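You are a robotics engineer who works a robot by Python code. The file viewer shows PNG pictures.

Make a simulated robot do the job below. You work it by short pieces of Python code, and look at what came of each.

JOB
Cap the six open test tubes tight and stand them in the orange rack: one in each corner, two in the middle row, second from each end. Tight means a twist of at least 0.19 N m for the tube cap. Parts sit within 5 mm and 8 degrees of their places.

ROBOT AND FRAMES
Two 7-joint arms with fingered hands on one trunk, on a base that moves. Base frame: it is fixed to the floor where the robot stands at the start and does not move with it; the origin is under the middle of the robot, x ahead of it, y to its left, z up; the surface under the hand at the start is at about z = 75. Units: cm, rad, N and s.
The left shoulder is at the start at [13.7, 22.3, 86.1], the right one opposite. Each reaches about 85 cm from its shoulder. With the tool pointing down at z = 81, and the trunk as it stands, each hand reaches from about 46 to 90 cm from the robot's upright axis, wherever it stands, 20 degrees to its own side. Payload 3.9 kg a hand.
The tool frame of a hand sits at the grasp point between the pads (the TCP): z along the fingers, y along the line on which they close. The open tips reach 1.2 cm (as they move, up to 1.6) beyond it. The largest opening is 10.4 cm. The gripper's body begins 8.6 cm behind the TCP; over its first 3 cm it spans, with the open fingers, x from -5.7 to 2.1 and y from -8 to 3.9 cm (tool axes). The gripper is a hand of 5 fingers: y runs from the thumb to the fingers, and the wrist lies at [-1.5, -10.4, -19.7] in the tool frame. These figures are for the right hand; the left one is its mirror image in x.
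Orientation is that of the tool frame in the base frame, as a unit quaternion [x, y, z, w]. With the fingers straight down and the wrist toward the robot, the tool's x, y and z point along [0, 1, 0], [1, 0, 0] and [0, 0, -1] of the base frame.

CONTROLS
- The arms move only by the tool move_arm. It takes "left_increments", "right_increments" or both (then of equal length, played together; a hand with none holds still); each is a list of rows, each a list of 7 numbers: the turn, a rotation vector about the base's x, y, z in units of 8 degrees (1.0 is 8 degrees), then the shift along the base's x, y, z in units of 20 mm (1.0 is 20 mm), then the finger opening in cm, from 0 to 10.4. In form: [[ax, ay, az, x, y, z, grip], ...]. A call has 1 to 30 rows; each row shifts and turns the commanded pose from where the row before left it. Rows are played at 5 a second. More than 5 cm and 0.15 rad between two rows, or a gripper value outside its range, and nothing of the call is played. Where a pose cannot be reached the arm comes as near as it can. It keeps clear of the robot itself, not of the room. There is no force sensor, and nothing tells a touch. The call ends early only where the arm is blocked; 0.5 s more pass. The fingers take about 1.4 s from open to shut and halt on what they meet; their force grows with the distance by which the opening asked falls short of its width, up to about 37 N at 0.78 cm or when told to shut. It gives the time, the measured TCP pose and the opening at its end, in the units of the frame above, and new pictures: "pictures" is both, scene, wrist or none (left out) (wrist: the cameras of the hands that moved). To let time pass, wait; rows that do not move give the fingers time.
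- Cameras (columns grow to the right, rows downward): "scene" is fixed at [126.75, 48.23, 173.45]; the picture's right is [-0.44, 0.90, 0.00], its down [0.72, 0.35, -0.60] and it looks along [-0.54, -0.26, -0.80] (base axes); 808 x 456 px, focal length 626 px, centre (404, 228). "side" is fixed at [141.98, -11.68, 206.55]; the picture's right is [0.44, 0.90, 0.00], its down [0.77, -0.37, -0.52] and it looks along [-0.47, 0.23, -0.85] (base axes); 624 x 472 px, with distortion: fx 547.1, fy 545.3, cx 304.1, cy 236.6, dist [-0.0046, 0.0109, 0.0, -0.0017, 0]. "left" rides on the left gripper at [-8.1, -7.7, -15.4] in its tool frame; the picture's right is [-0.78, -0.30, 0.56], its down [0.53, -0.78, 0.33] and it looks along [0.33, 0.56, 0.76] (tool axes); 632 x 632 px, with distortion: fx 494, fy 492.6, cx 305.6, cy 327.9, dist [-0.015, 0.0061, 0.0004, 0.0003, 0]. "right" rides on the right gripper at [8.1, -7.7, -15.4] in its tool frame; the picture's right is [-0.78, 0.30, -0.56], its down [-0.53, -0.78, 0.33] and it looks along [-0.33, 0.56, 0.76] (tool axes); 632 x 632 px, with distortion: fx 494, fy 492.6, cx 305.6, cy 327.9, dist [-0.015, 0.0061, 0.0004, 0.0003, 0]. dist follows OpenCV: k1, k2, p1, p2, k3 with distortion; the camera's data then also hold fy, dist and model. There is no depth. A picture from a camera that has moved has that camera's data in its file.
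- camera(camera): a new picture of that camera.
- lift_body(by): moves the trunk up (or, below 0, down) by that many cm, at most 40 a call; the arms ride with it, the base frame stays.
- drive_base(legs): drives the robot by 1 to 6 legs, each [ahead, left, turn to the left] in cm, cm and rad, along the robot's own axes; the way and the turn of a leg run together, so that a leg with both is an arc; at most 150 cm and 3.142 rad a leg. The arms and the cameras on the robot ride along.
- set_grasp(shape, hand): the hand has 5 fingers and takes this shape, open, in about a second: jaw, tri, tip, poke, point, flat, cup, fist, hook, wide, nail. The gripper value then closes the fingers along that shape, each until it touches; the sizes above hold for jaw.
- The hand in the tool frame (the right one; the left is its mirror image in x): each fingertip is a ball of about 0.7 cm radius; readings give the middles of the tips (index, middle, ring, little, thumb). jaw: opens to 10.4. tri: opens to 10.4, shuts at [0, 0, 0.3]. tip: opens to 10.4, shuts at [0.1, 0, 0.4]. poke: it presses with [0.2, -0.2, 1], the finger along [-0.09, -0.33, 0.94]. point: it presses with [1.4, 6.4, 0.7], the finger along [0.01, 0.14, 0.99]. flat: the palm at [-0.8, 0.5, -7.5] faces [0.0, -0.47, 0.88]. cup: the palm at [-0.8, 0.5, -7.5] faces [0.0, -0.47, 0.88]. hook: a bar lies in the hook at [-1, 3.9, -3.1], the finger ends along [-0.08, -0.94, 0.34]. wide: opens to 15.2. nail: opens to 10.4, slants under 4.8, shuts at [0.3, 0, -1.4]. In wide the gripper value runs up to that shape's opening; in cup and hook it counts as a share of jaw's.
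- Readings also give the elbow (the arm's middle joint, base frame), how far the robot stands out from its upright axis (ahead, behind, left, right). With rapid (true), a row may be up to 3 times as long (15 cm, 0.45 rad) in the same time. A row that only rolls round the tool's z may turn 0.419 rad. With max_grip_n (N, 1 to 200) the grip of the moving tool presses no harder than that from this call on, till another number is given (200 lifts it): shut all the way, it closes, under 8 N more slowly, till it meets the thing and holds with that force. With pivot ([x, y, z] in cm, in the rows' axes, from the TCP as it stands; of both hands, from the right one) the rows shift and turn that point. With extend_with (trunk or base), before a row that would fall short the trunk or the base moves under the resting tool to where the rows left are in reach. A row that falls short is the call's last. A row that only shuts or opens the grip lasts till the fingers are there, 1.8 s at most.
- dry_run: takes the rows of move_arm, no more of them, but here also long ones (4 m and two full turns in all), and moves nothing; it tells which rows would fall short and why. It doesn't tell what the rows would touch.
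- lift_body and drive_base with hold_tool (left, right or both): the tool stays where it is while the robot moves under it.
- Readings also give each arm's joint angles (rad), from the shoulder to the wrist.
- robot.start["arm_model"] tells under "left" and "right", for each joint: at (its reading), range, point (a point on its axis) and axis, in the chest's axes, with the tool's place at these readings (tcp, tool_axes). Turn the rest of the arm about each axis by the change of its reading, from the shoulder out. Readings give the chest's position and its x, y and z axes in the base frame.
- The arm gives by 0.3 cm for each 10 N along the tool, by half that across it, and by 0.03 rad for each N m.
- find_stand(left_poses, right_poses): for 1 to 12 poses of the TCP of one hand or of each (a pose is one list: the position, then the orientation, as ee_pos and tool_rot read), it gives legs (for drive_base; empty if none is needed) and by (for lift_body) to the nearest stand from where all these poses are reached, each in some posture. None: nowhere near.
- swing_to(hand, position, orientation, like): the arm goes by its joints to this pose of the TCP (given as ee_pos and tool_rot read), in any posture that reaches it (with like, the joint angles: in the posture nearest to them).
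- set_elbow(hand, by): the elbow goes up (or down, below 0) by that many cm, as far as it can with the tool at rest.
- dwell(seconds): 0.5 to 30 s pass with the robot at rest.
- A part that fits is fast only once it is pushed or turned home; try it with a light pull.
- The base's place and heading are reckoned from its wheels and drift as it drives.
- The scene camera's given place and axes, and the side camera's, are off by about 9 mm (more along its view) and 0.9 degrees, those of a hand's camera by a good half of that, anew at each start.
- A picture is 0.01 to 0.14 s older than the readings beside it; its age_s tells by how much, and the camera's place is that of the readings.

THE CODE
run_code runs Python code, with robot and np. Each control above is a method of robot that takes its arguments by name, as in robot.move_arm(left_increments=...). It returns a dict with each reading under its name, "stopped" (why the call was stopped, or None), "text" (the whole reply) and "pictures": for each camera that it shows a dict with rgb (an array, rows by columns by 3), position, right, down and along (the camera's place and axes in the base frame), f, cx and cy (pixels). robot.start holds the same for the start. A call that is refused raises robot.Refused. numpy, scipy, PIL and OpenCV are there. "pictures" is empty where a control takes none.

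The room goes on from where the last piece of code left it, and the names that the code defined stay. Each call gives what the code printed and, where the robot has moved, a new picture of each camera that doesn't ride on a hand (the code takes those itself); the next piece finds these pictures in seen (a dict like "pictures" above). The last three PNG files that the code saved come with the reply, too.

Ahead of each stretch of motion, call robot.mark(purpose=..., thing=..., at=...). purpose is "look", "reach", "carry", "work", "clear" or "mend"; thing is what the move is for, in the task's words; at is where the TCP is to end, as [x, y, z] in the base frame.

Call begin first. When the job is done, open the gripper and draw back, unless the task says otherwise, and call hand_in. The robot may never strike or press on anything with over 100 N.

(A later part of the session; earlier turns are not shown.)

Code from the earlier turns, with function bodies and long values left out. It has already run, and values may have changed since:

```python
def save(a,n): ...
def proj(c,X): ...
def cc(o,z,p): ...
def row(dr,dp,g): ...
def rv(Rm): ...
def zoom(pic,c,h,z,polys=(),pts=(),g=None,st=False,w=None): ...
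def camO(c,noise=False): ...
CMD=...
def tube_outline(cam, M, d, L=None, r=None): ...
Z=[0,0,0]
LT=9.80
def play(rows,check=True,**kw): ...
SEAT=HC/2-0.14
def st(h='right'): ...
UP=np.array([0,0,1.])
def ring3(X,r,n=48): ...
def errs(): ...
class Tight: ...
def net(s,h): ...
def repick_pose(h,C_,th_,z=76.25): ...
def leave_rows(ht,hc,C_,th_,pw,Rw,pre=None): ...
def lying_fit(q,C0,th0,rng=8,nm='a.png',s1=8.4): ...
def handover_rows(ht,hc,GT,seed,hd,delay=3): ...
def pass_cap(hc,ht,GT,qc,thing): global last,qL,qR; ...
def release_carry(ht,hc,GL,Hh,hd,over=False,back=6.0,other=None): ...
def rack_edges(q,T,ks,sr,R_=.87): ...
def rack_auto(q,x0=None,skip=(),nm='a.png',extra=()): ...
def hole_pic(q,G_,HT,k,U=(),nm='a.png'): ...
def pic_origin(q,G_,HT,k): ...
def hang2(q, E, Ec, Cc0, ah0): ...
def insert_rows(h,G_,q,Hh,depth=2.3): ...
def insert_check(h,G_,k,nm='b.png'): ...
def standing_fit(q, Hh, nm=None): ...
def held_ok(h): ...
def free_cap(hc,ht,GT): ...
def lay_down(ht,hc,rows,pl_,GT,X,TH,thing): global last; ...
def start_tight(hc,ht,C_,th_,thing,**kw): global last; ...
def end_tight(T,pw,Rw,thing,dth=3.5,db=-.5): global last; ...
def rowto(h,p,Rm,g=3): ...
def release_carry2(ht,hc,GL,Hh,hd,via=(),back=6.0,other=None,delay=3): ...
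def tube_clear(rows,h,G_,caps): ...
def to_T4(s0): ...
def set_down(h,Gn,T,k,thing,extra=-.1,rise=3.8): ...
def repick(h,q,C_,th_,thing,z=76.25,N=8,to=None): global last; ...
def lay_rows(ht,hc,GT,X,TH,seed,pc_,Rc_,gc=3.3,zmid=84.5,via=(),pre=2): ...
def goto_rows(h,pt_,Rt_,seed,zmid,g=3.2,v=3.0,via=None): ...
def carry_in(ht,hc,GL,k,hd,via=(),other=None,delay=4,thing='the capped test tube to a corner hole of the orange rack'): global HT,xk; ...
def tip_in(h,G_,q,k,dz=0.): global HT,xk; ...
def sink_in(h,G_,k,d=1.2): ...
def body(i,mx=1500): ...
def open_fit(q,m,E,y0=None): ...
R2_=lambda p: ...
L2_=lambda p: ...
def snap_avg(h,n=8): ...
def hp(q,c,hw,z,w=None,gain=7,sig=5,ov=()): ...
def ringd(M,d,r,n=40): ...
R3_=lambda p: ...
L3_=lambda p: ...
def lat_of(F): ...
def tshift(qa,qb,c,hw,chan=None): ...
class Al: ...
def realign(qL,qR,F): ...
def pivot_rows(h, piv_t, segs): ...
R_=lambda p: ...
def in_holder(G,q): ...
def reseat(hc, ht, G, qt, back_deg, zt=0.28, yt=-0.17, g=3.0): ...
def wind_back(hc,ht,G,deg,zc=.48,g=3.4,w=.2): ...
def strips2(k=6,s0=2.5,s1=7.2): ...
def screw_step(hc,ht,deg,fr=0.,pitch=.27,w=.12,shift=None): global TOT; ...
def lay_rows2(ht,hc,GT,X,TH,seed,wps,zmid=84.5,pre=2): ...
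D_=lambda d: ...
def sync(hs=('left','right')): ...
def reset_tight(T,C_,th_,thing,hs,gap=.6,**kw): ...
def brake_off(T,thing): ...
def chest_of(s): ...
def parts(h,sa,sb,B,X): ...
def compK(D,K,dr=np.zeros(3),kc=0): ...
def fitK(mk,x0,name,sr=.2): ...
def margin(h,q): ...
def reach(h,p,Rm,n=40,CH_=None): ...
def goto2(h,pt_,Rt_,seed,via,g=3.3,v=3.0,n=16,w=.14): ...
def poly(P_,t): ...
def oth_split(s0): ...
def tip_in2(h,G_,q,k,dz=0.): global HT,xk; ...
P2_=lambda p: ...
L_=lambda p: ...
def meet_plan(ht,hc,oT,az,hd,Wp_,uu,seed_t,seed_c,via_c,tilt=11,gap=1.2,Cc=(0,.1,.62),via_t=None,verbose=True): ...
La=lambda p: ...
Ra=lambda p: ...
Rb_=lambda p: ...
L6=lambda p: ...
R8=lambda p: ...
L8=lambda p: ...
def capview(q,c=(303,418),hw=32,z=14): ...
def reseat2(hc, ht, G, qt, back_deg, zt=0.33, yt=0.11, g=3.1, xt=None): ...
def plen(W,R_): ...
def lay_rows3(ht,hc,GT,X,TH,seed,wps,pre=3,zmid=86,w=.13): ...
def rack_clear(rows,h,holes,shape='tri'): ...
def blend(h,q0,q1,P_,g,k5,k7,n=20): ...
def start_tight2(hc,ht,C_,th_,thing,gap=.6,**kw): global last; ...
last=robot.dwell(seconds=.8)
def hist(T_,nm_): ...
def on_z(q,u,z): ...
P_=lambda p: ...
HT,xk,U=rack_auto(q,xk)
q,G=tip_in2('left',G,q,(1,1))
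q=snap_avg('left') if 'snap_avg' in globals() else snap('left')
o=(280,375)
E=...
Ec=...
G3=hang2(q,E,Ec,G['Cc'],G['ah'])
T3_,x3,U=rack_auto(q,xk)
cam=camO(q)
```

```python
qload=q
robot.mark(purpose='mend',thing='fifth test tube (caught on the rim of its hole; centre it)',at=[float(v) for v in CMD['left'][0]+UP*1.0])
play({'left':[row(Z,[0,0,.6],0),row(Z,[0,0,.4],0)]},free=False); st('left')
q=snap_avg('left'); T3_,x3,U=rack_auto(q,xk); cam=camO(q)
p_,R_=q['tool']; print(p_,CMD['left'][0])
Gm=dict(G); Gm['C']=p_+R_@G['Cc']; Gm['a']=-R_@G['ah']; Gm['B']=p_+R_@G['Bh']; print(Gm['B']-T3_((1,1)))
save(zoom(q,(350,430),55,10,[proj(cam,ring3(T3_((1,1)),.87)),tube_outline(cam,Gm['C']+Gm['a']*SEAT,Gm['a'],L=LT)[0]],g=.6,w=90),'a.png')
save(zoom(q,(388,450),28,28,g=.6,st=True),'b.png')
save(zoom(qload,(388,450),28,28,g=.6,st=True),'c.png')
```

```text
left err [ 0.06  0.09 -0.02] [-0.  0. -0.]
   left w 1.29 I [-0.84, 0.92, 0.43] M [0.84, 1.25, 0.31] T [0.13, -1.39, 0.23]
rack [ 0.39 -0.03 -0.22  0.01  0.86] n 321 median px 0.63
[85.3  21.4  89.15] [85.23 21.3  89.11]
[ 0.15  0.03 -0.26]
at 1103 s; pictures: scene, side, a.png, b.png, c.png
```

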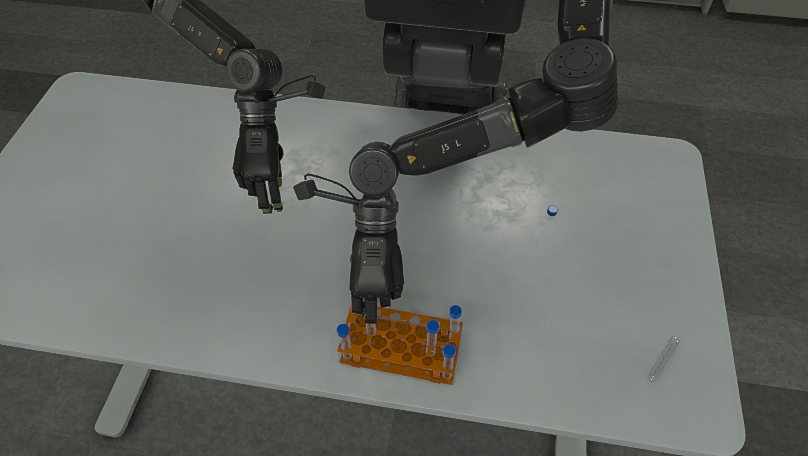

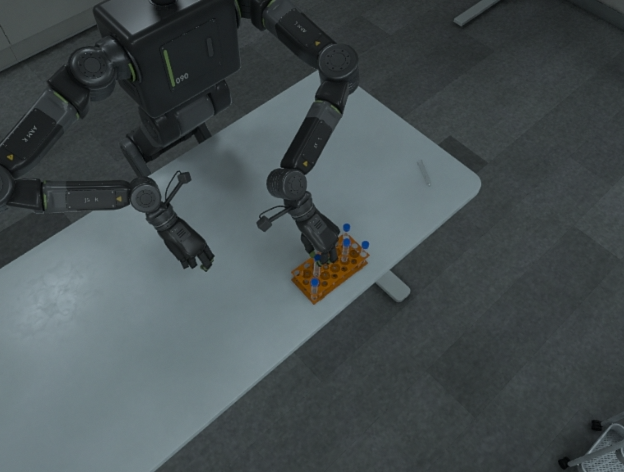

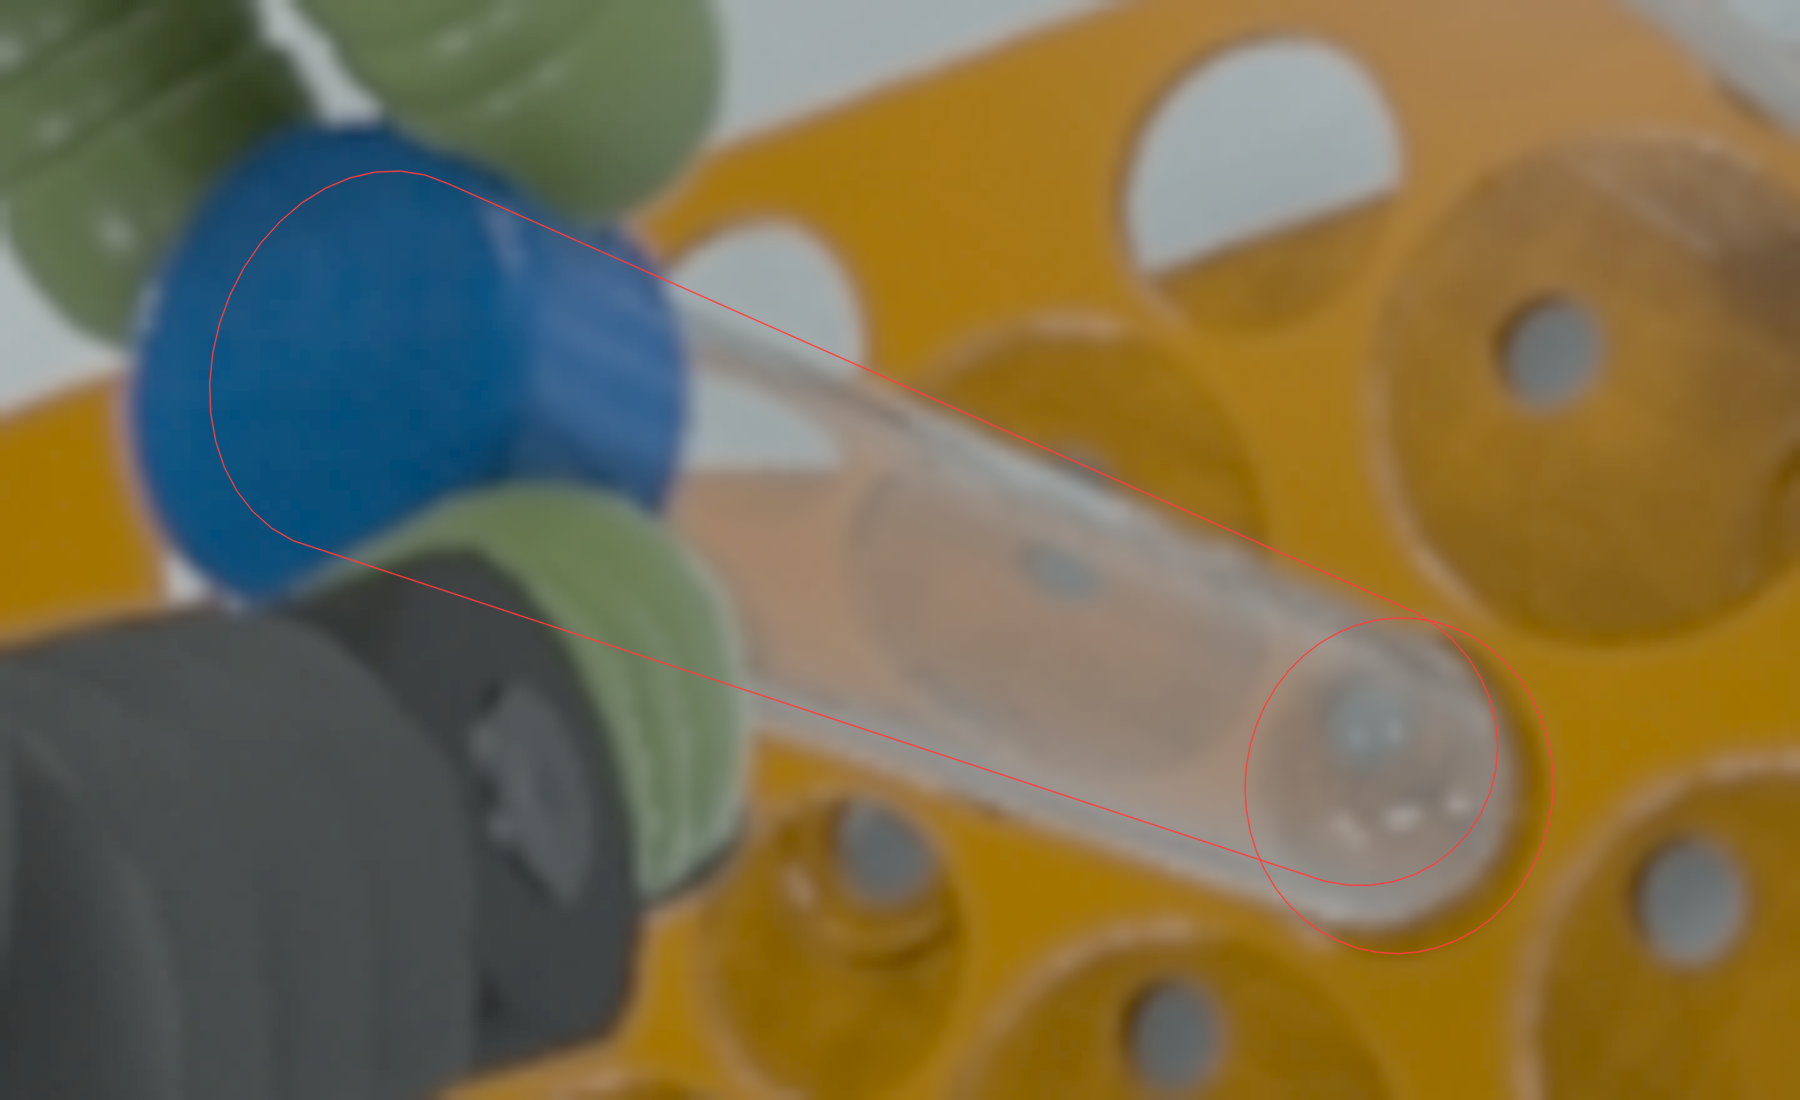

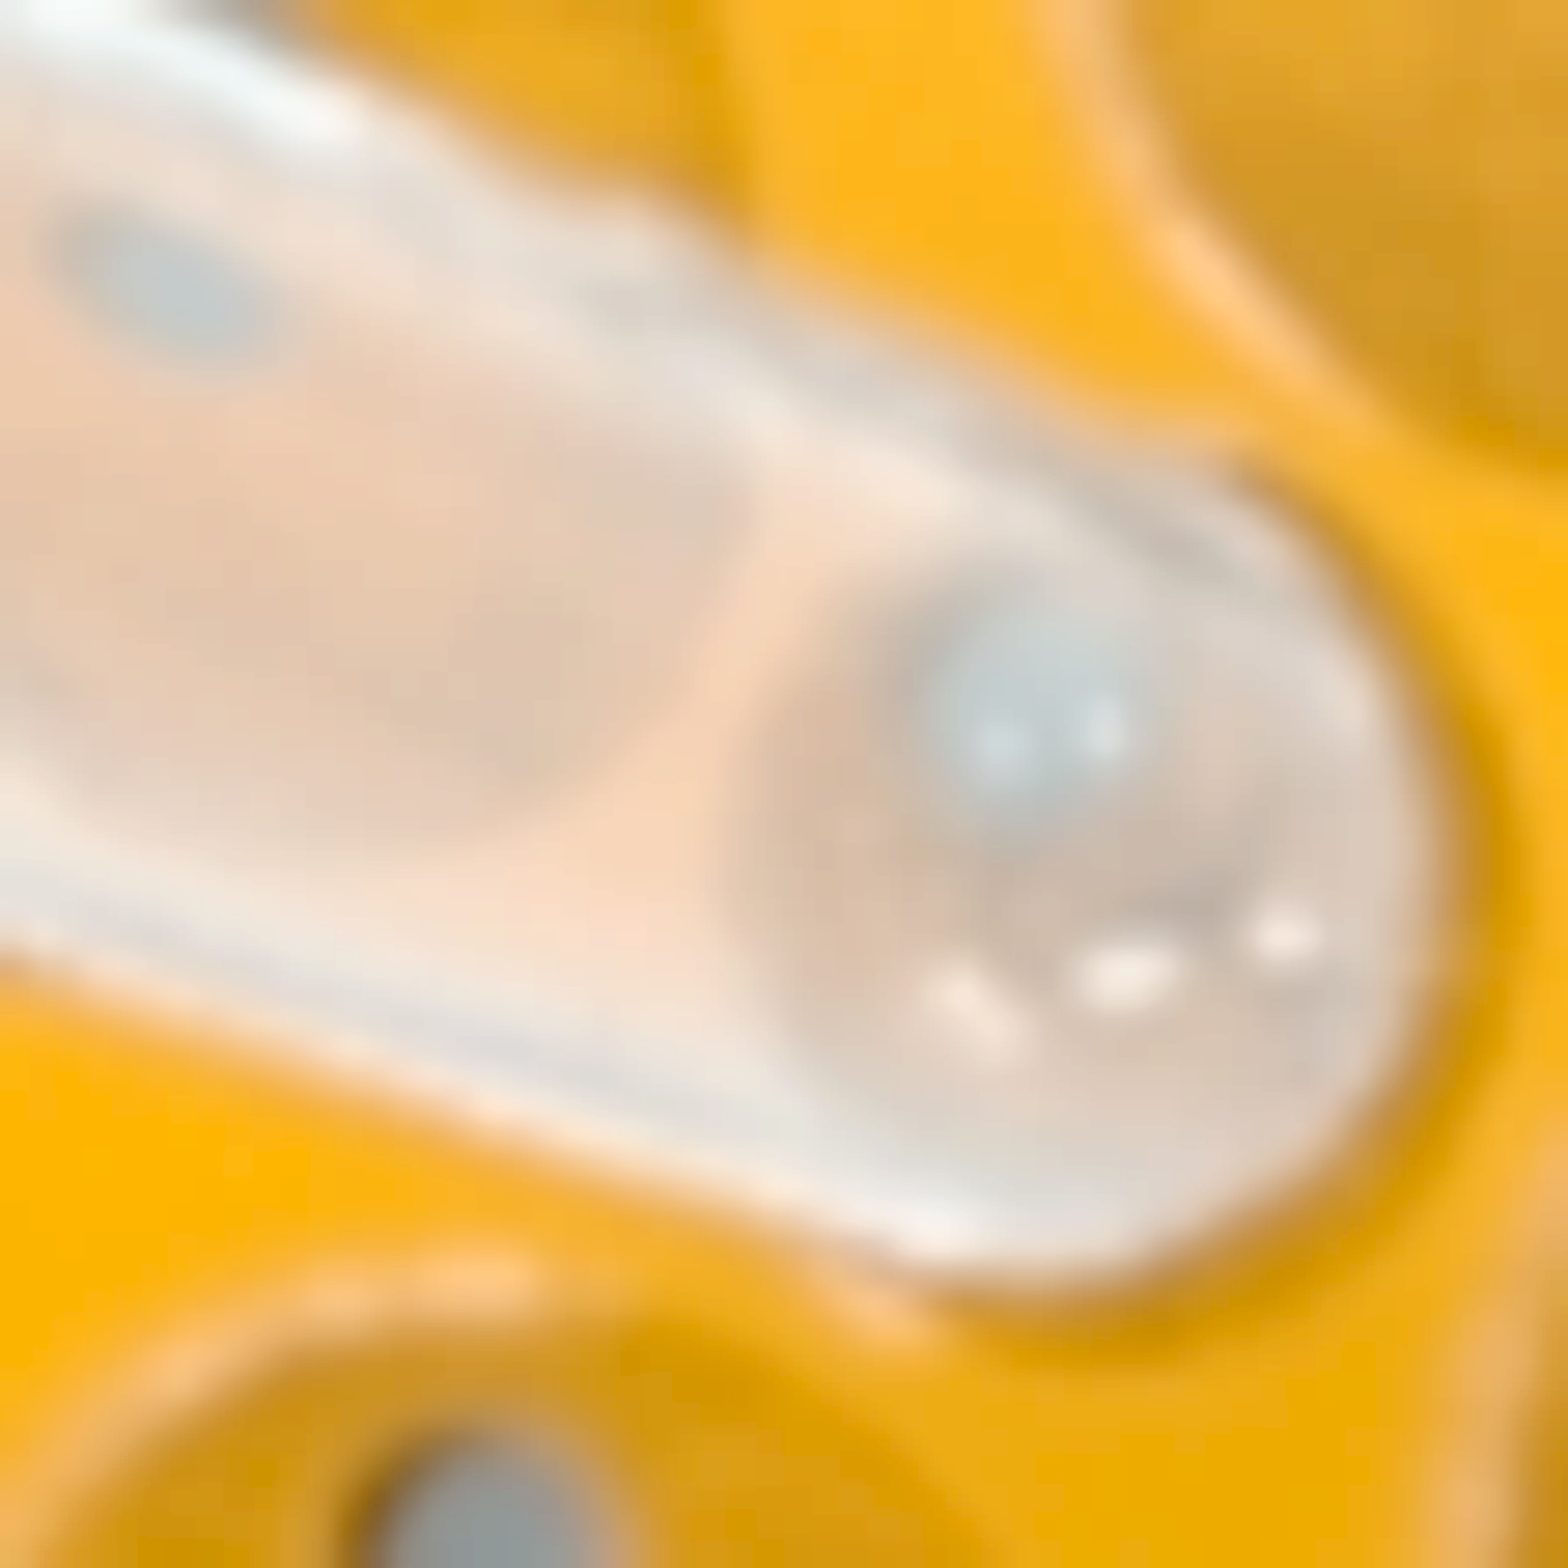

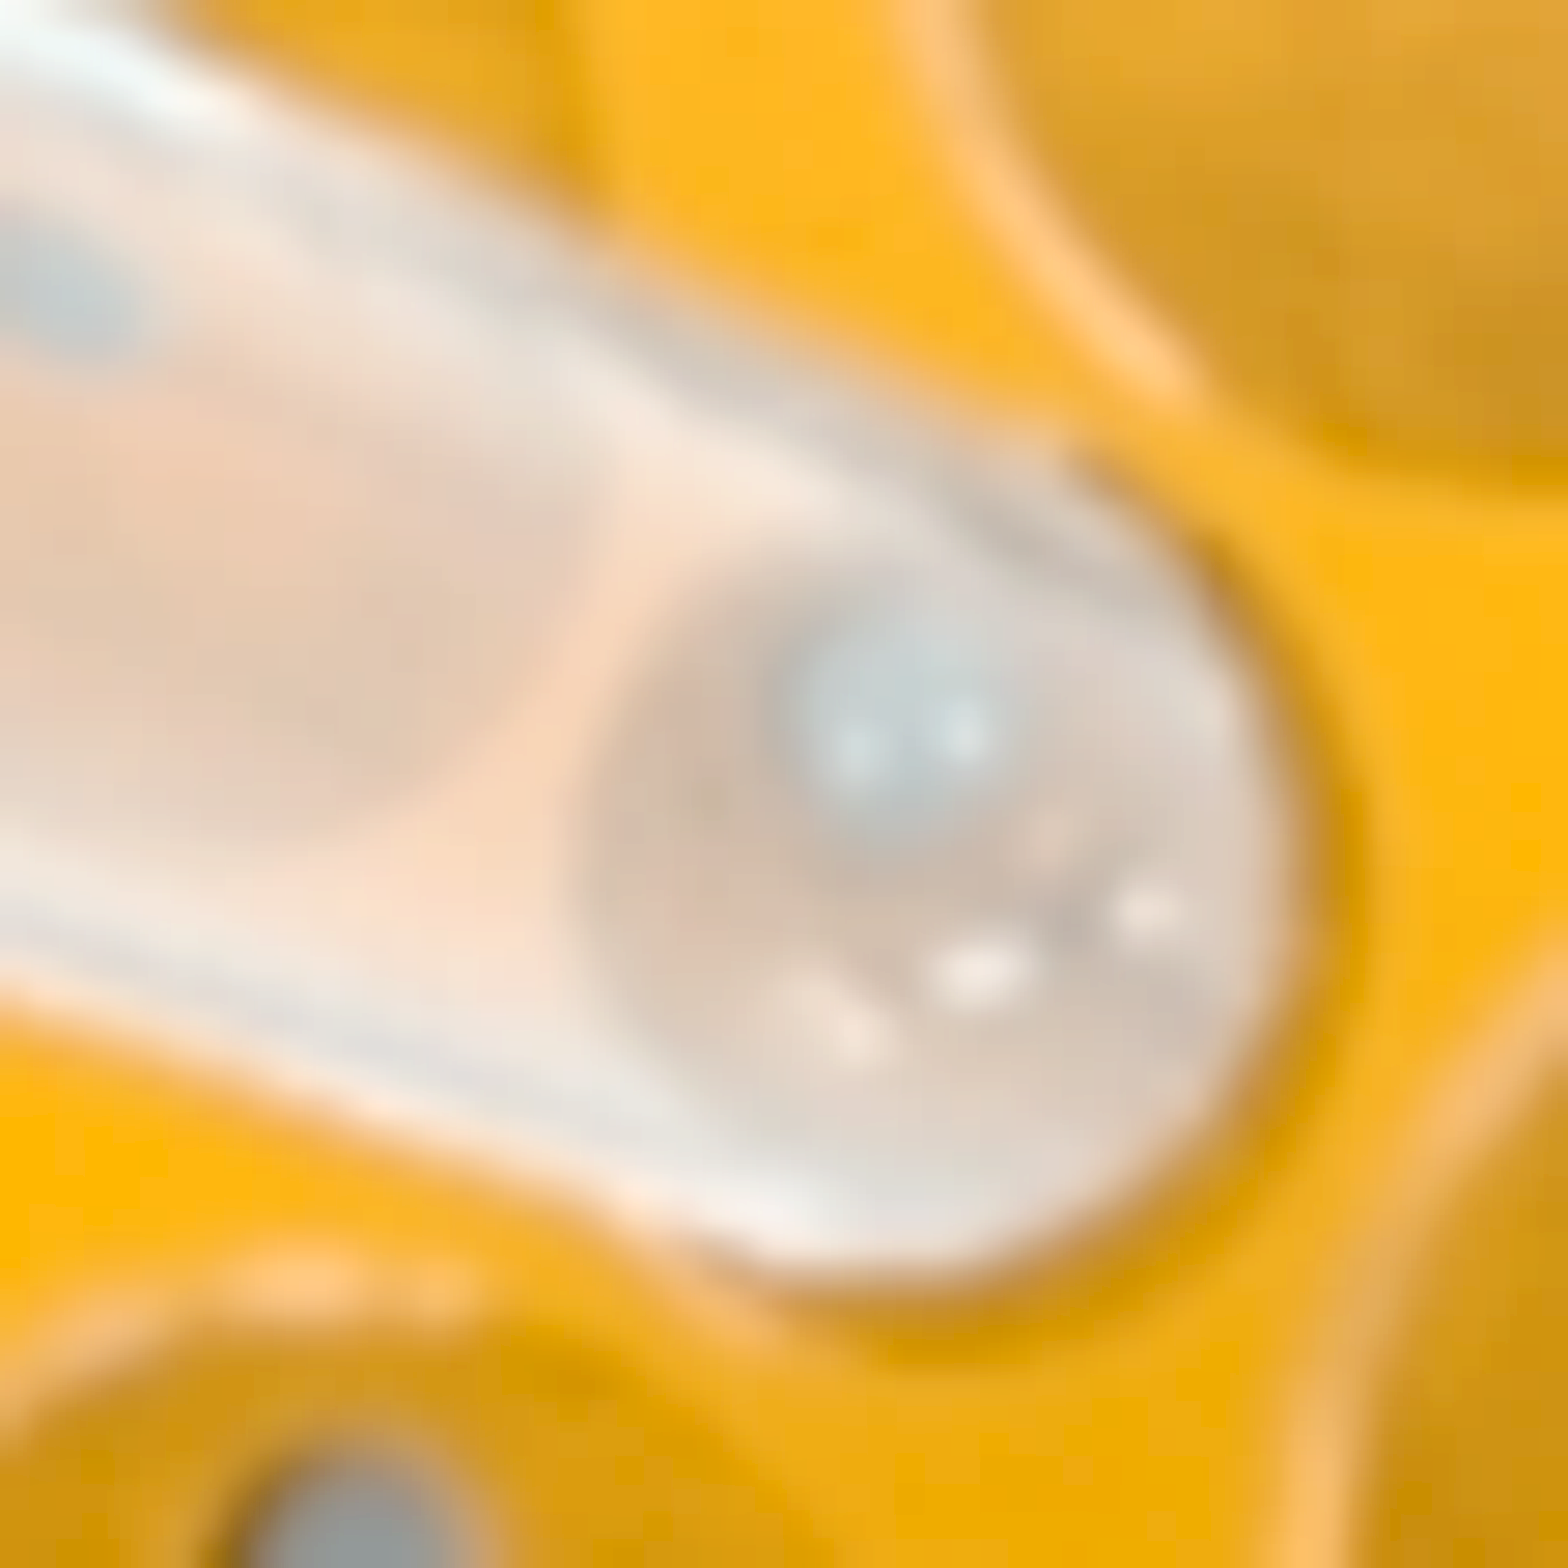

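```python
qtouch=q
play({'left':[row(Z,[0,0,.25],0),row(Z,[.03,.1,.08],0)]},free=False); st('left')
q=snap_avg('left'); T3_,x3,U=rack_auto(q,xk); cam=camO(q)
p_,R_=q['tool']; print(p_,CMD['left'][0])
Gm=dict(G); Gm['C']=p_+R_@G['Cc']; Gm['a']=-R_@G['ah']; Gm['B']=p_+R_@G['Bh']; print(Gm['B']-T3_((1,1)))
save(zoom(q,(350,430),55,10,[proj(cam,ring3(T3_((1,1)),.87)),tube_outline(cam,Gm['C']+Gm['a']*SEAT,Gm['a'],L=LT)[0]],g=.6,w=90),'a.png')
save(zoom(q,(388,450),28,28,g=.6,st=True),'b.png')
```

```text
left err [ 0.15  0.03 -0.03] [-0.  0. -0.]
   left w 1.29 I [-0.84, 0.92, 0.43] M [0.84, 1.25, 0.31] T [0.13, -1.39, 0.23]
rack [ 0.41 -0.06 -0.24  0.01  0.87] n 344 median px 0.63
[85.32 21.47 89.47] [85.26 21.4  89.44]
[0.17 0.13 0.08]
at 1104 s; pictures: scene, side, a.png, b.png
```

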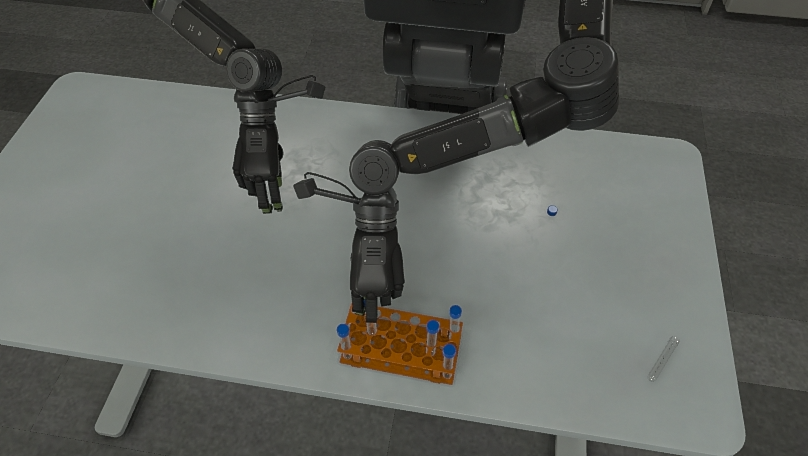

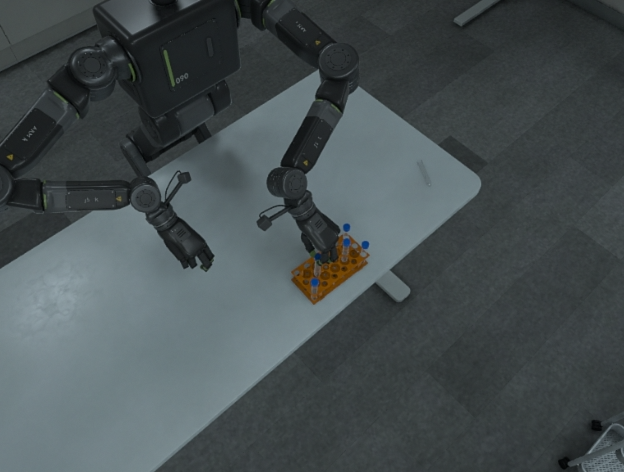

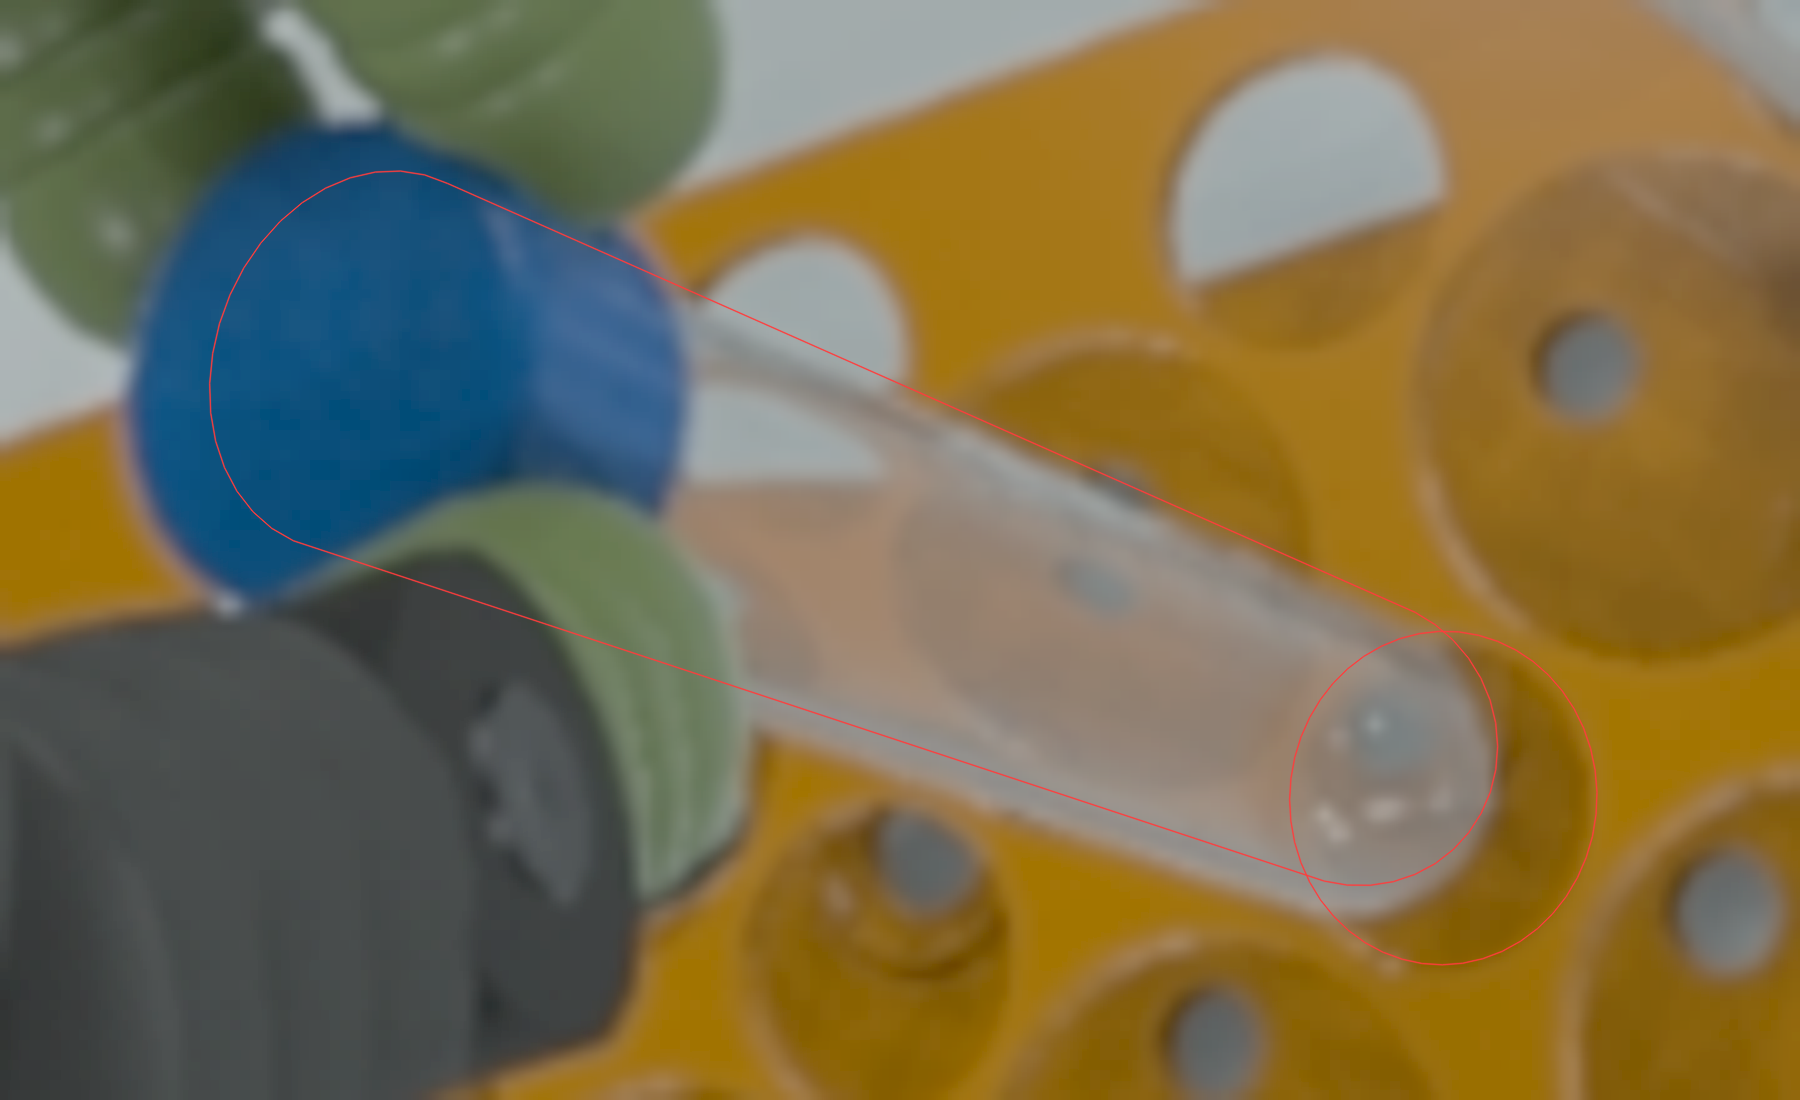

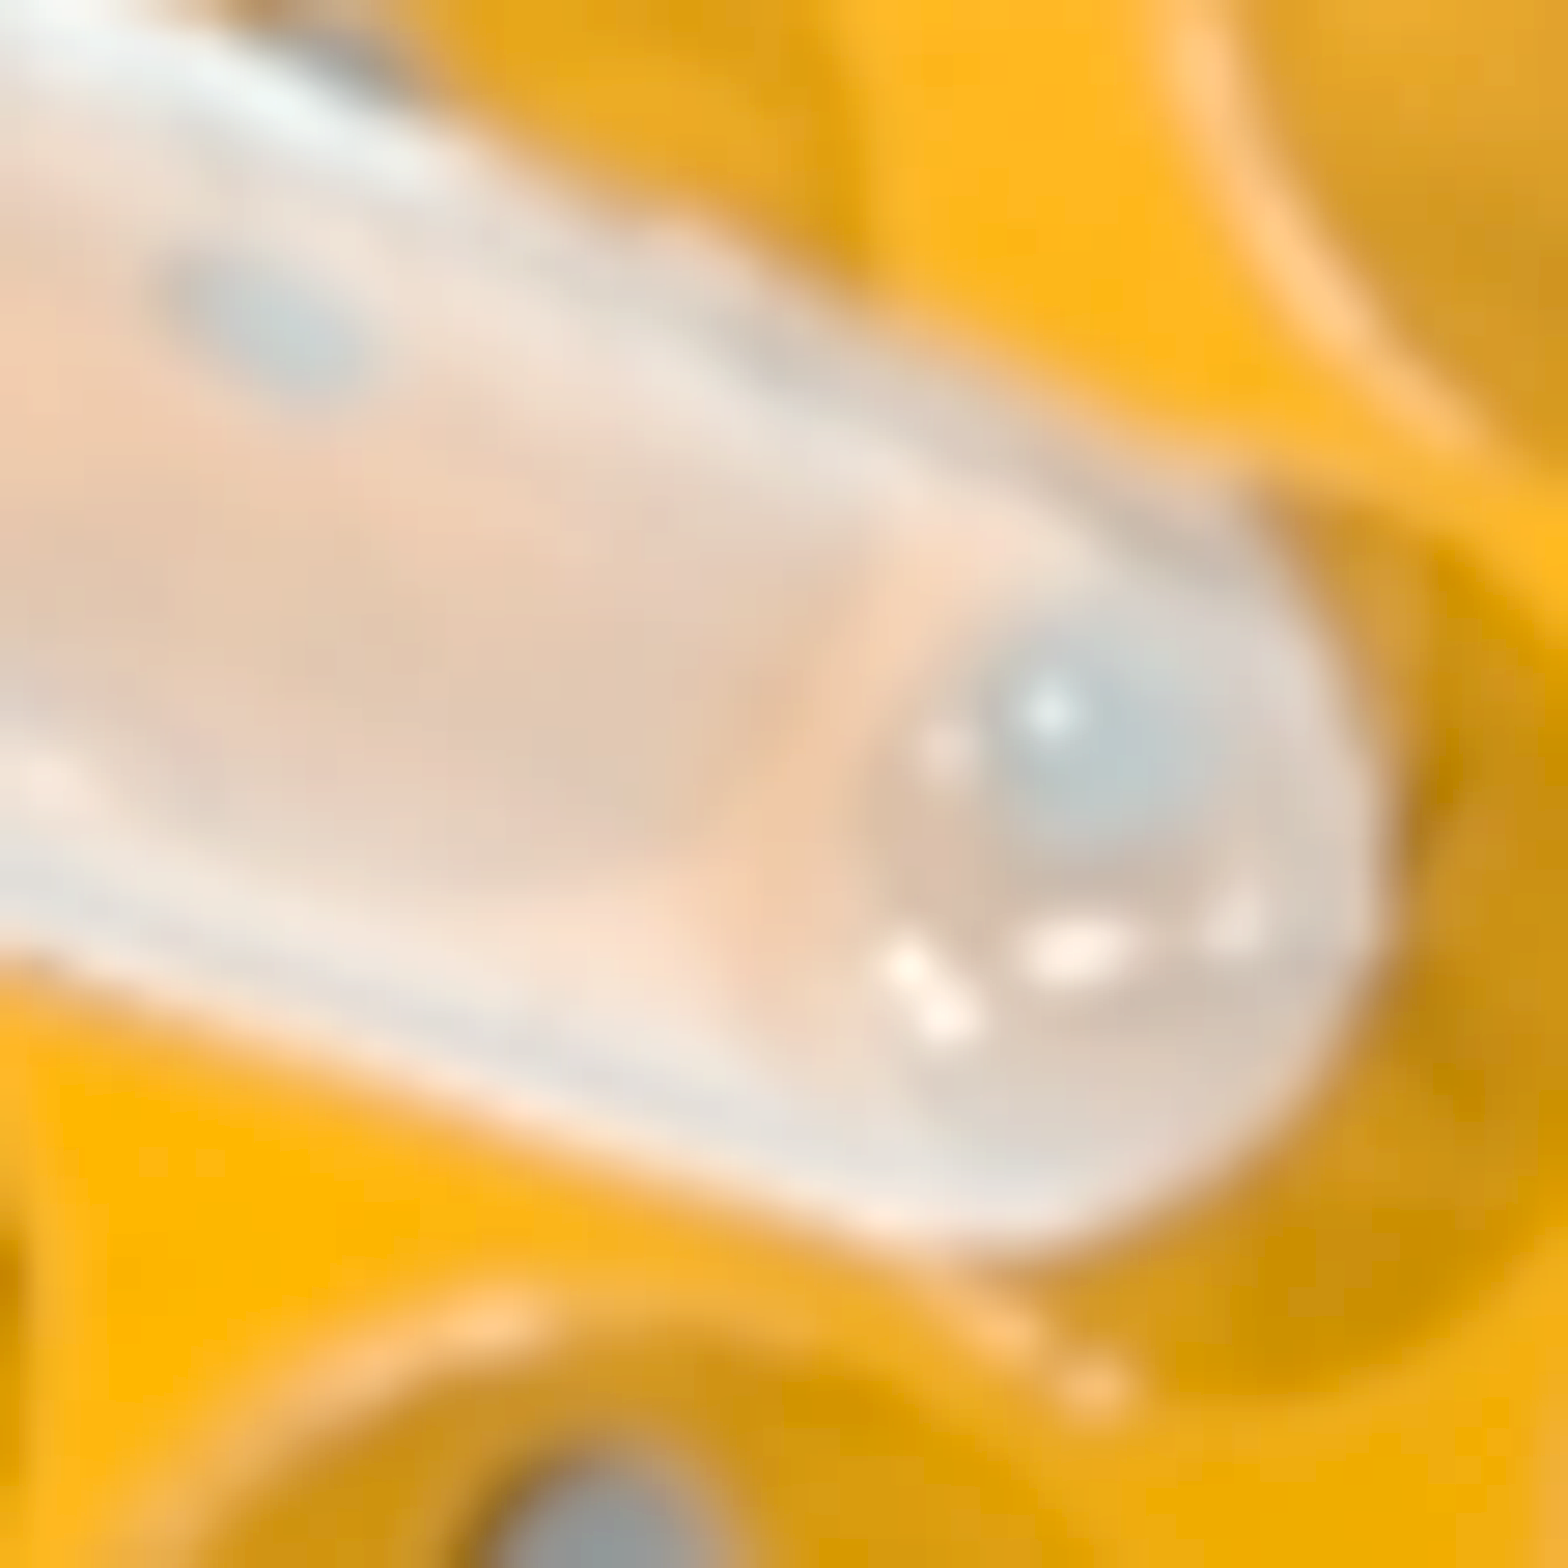

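```python
qfree=q
robot.mark(purpose='carry',thing='fifth test tube into the rack, middle row',at=[float(v) for v in CMD['left'][0]-UP*4.3])
play({'left':[row(Z,[-.045,-.115,-.05],0),row(Z,[0,0,-.2],0),row(Z,[0,0,-.3],0),row(Z,[0,0,-.25],0)]},free=False); st('left')
q=snap_avg('left'); T3_,x3,U=rack_auto(q,xk); cam=camO(q)
p_,R_=q['tool']; print(p_,CMD['left'][0])
Gm=dict(G); Gm['C']=p_+R_@G['Cc']; Gm['a']=-R_@G['ah']; Gm['B']=p_+R_@G['Bh']; print(Gm['B']-T3_((1,1)))
save(zoom(q,(350,430),55,10,[proj(cam,ring3(T3_((1,1)),.87)),tube_outline(cam,Gm['C']+Gm['a']*SEAT,Gm['a'],L=LT)[0]],g=.6,w=90),'a.png')
save(zoom(q,(388,450),28,28,g=.6,st=True),'b.png')
```

```text
left err [-0.07 -0.09  0.32] [-0. -0. -0.]
   left w 1.29 I [-0.84, 0.92, 0.43] M [0.84, 1.25, 0.31] T [0.13, -1.39, 0.23]
rack [ 0.37 -0.09 -0.15  0.01  0.86] n 317 median px 0.61
[85.24 21.25 89.03] [85.21 21.28 88.64]
[ 0.14 -0.07 -0.45]
at 1105 s; pictures: scene, side, a.png, b.png
```

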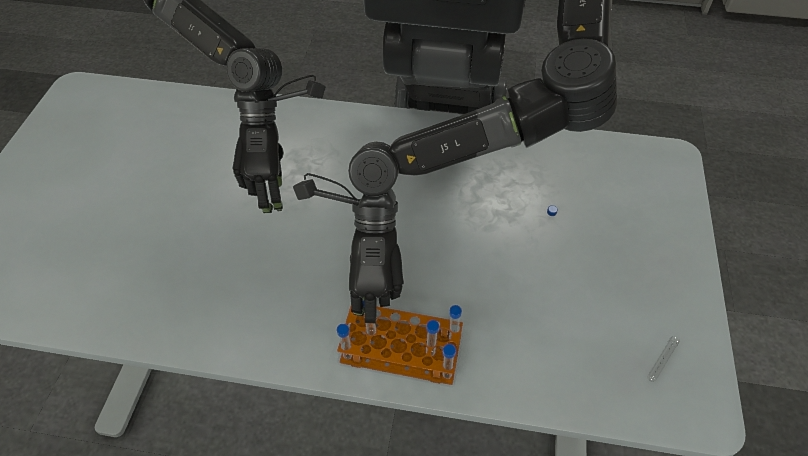

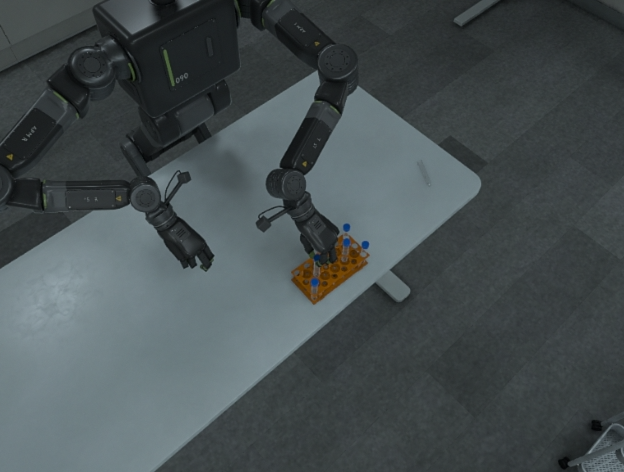

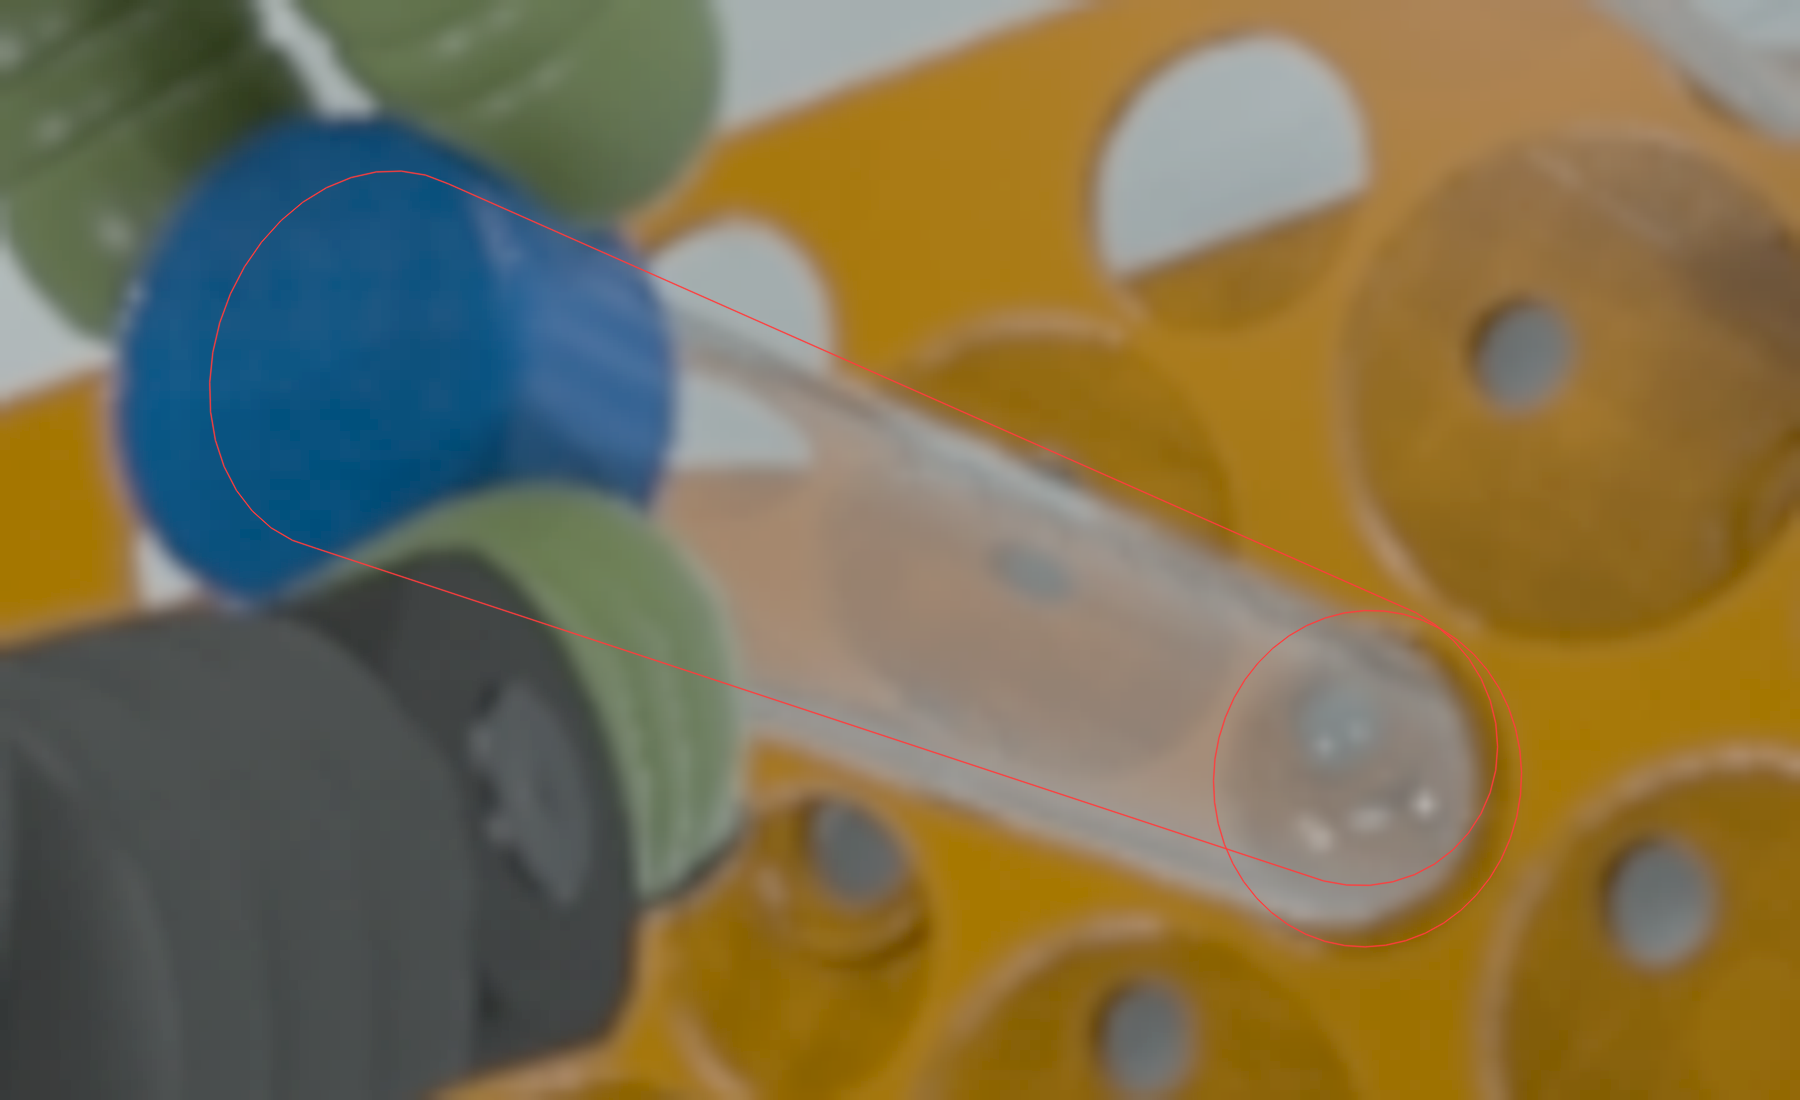

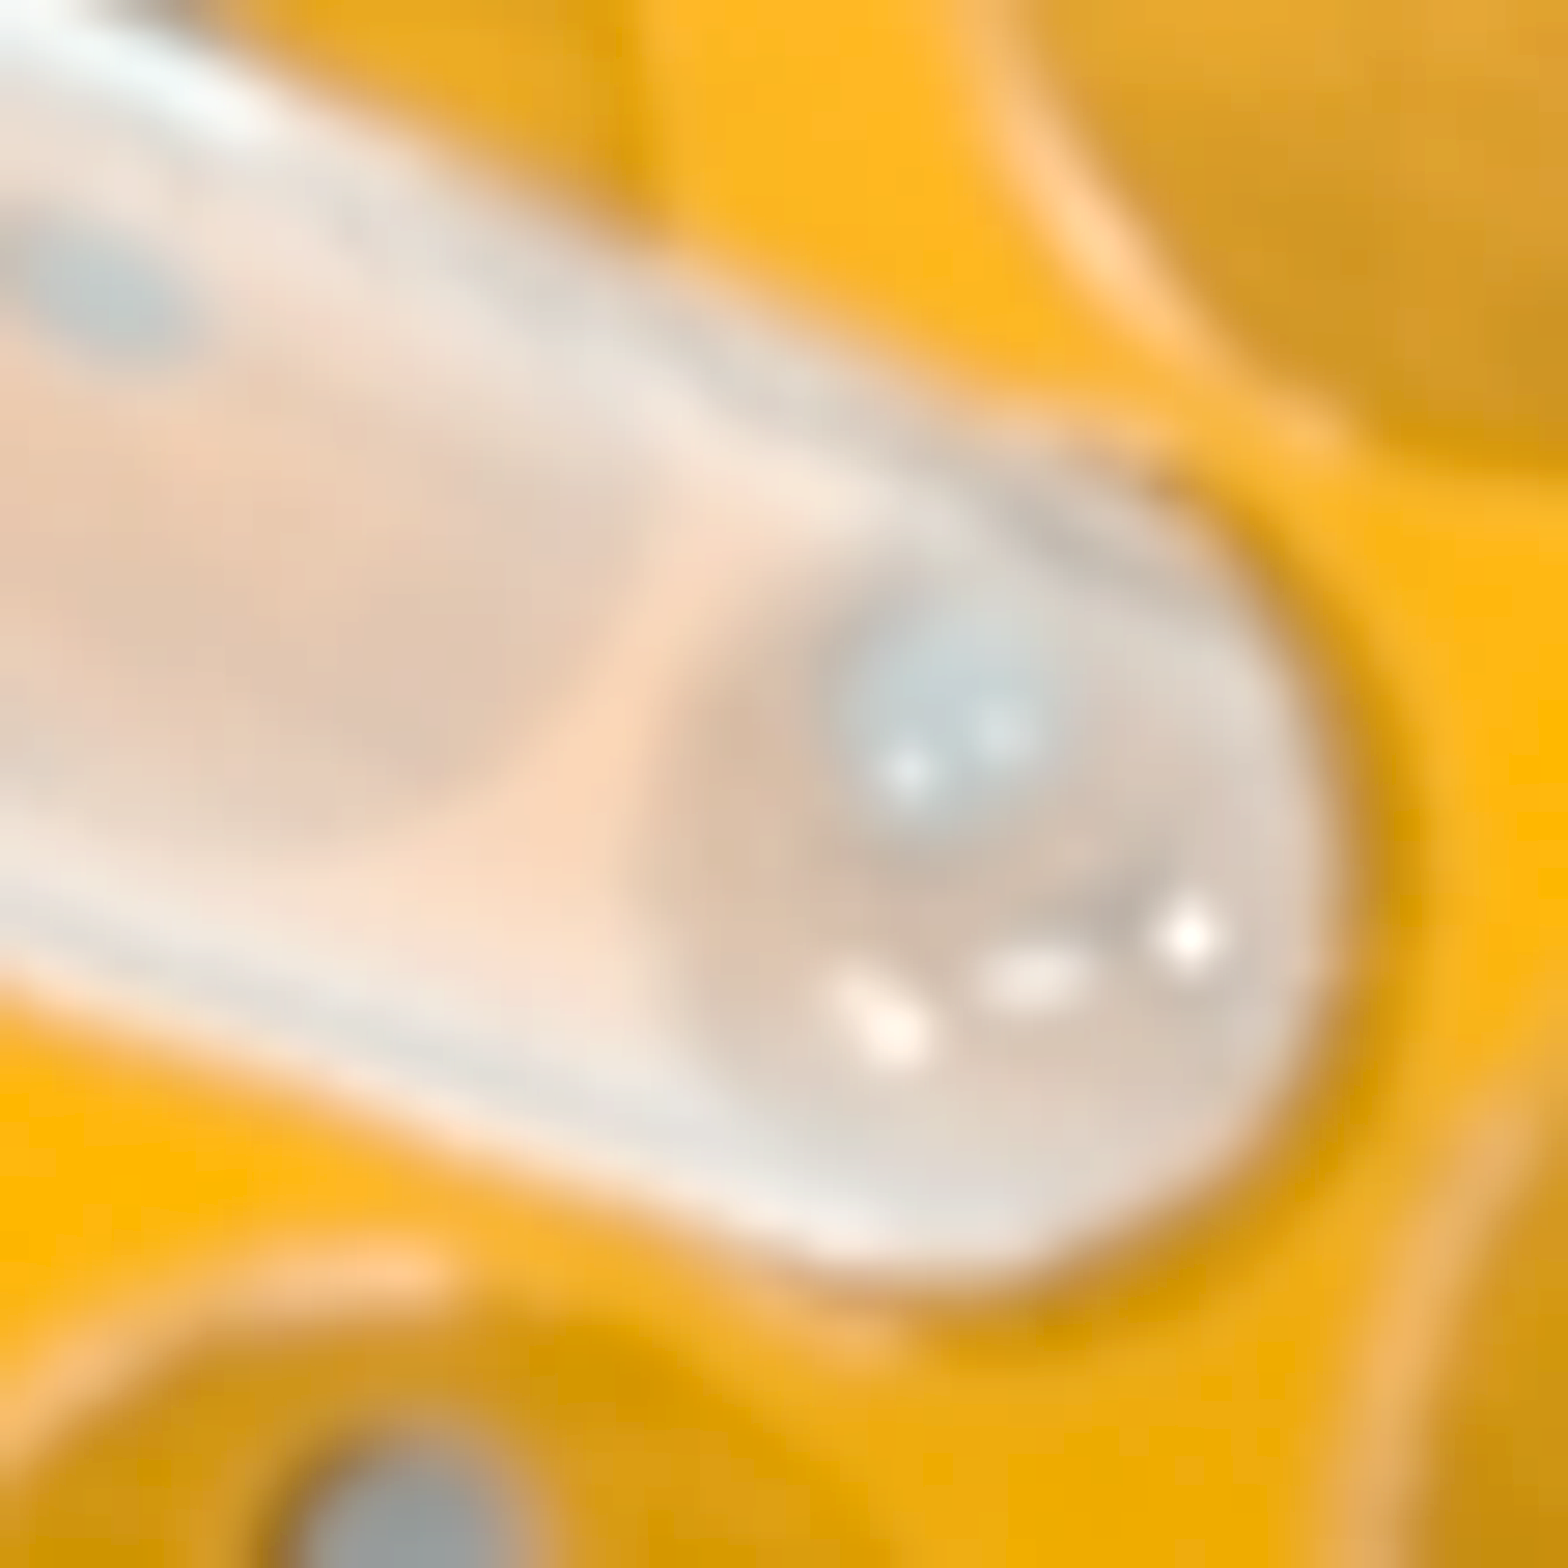

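```python
robot.mark(purpose='mend',thing='fifth test tube (caught on the far rim of its hole; centre it)',at=[float(v) for v in CMD['left'][0]+[-.07,-.21,0]])
play({'left':[row(Z,[0,0,.45],0),row(Z,[-.04,-.12,.2],0),row(Z,[-.03,-.09,0],0),row(Z,[0,0,-.15],0),row(Z,[0,0,-.25],0),row(Z,[0,0,-.25],0)]},free=False); st('left')
def look_tip():
    global q,T3_,Gm
    q=snap_avg('left'); T3_,x3,U=rack_auto(q,xk); cam=camO(q)
    p_,R_=q['tool']; print(p_,CMD['left'][0])
    Gm=dict(G); Gm['C']=p_+R_@G['Cc']; Gm['a']=-R_@G['ah']; Gm['B']=p_+R_@G['Bh']; print(Gm['B']-T3_((1,1)))
    save(zoom(q,(350,430),55,10,[proj(cam,ring3(T3_((1,1)),.87)),tube_outline(cam,Gm['C']+Gm['a']*SEAT,Gm['a'],L=LT)[0]],g=.6,w=90),'a.png')
    save(zoom(q,(388,450),28,28,g=.6,st=True),'b.png')
look_tip()
```

```text
left err [-0.02 -0.07 -0.06] [-0.  0. -0.]
   left w 1.29 I [-0.84, 0.92, 0.43] M [0.84, 1.25, 0.31] T [-0.07, -1.42, 0.23]
rack [ 0.32  0.01 -0.26  0.01  0.87] n 314 median px 0.59
[85.05 21.1  88.69] [85.14 21.07 88.64]
[-0.04 -0.31 -0.68]
at 1107 s; pictures: scene, side, a.png, b.png
```

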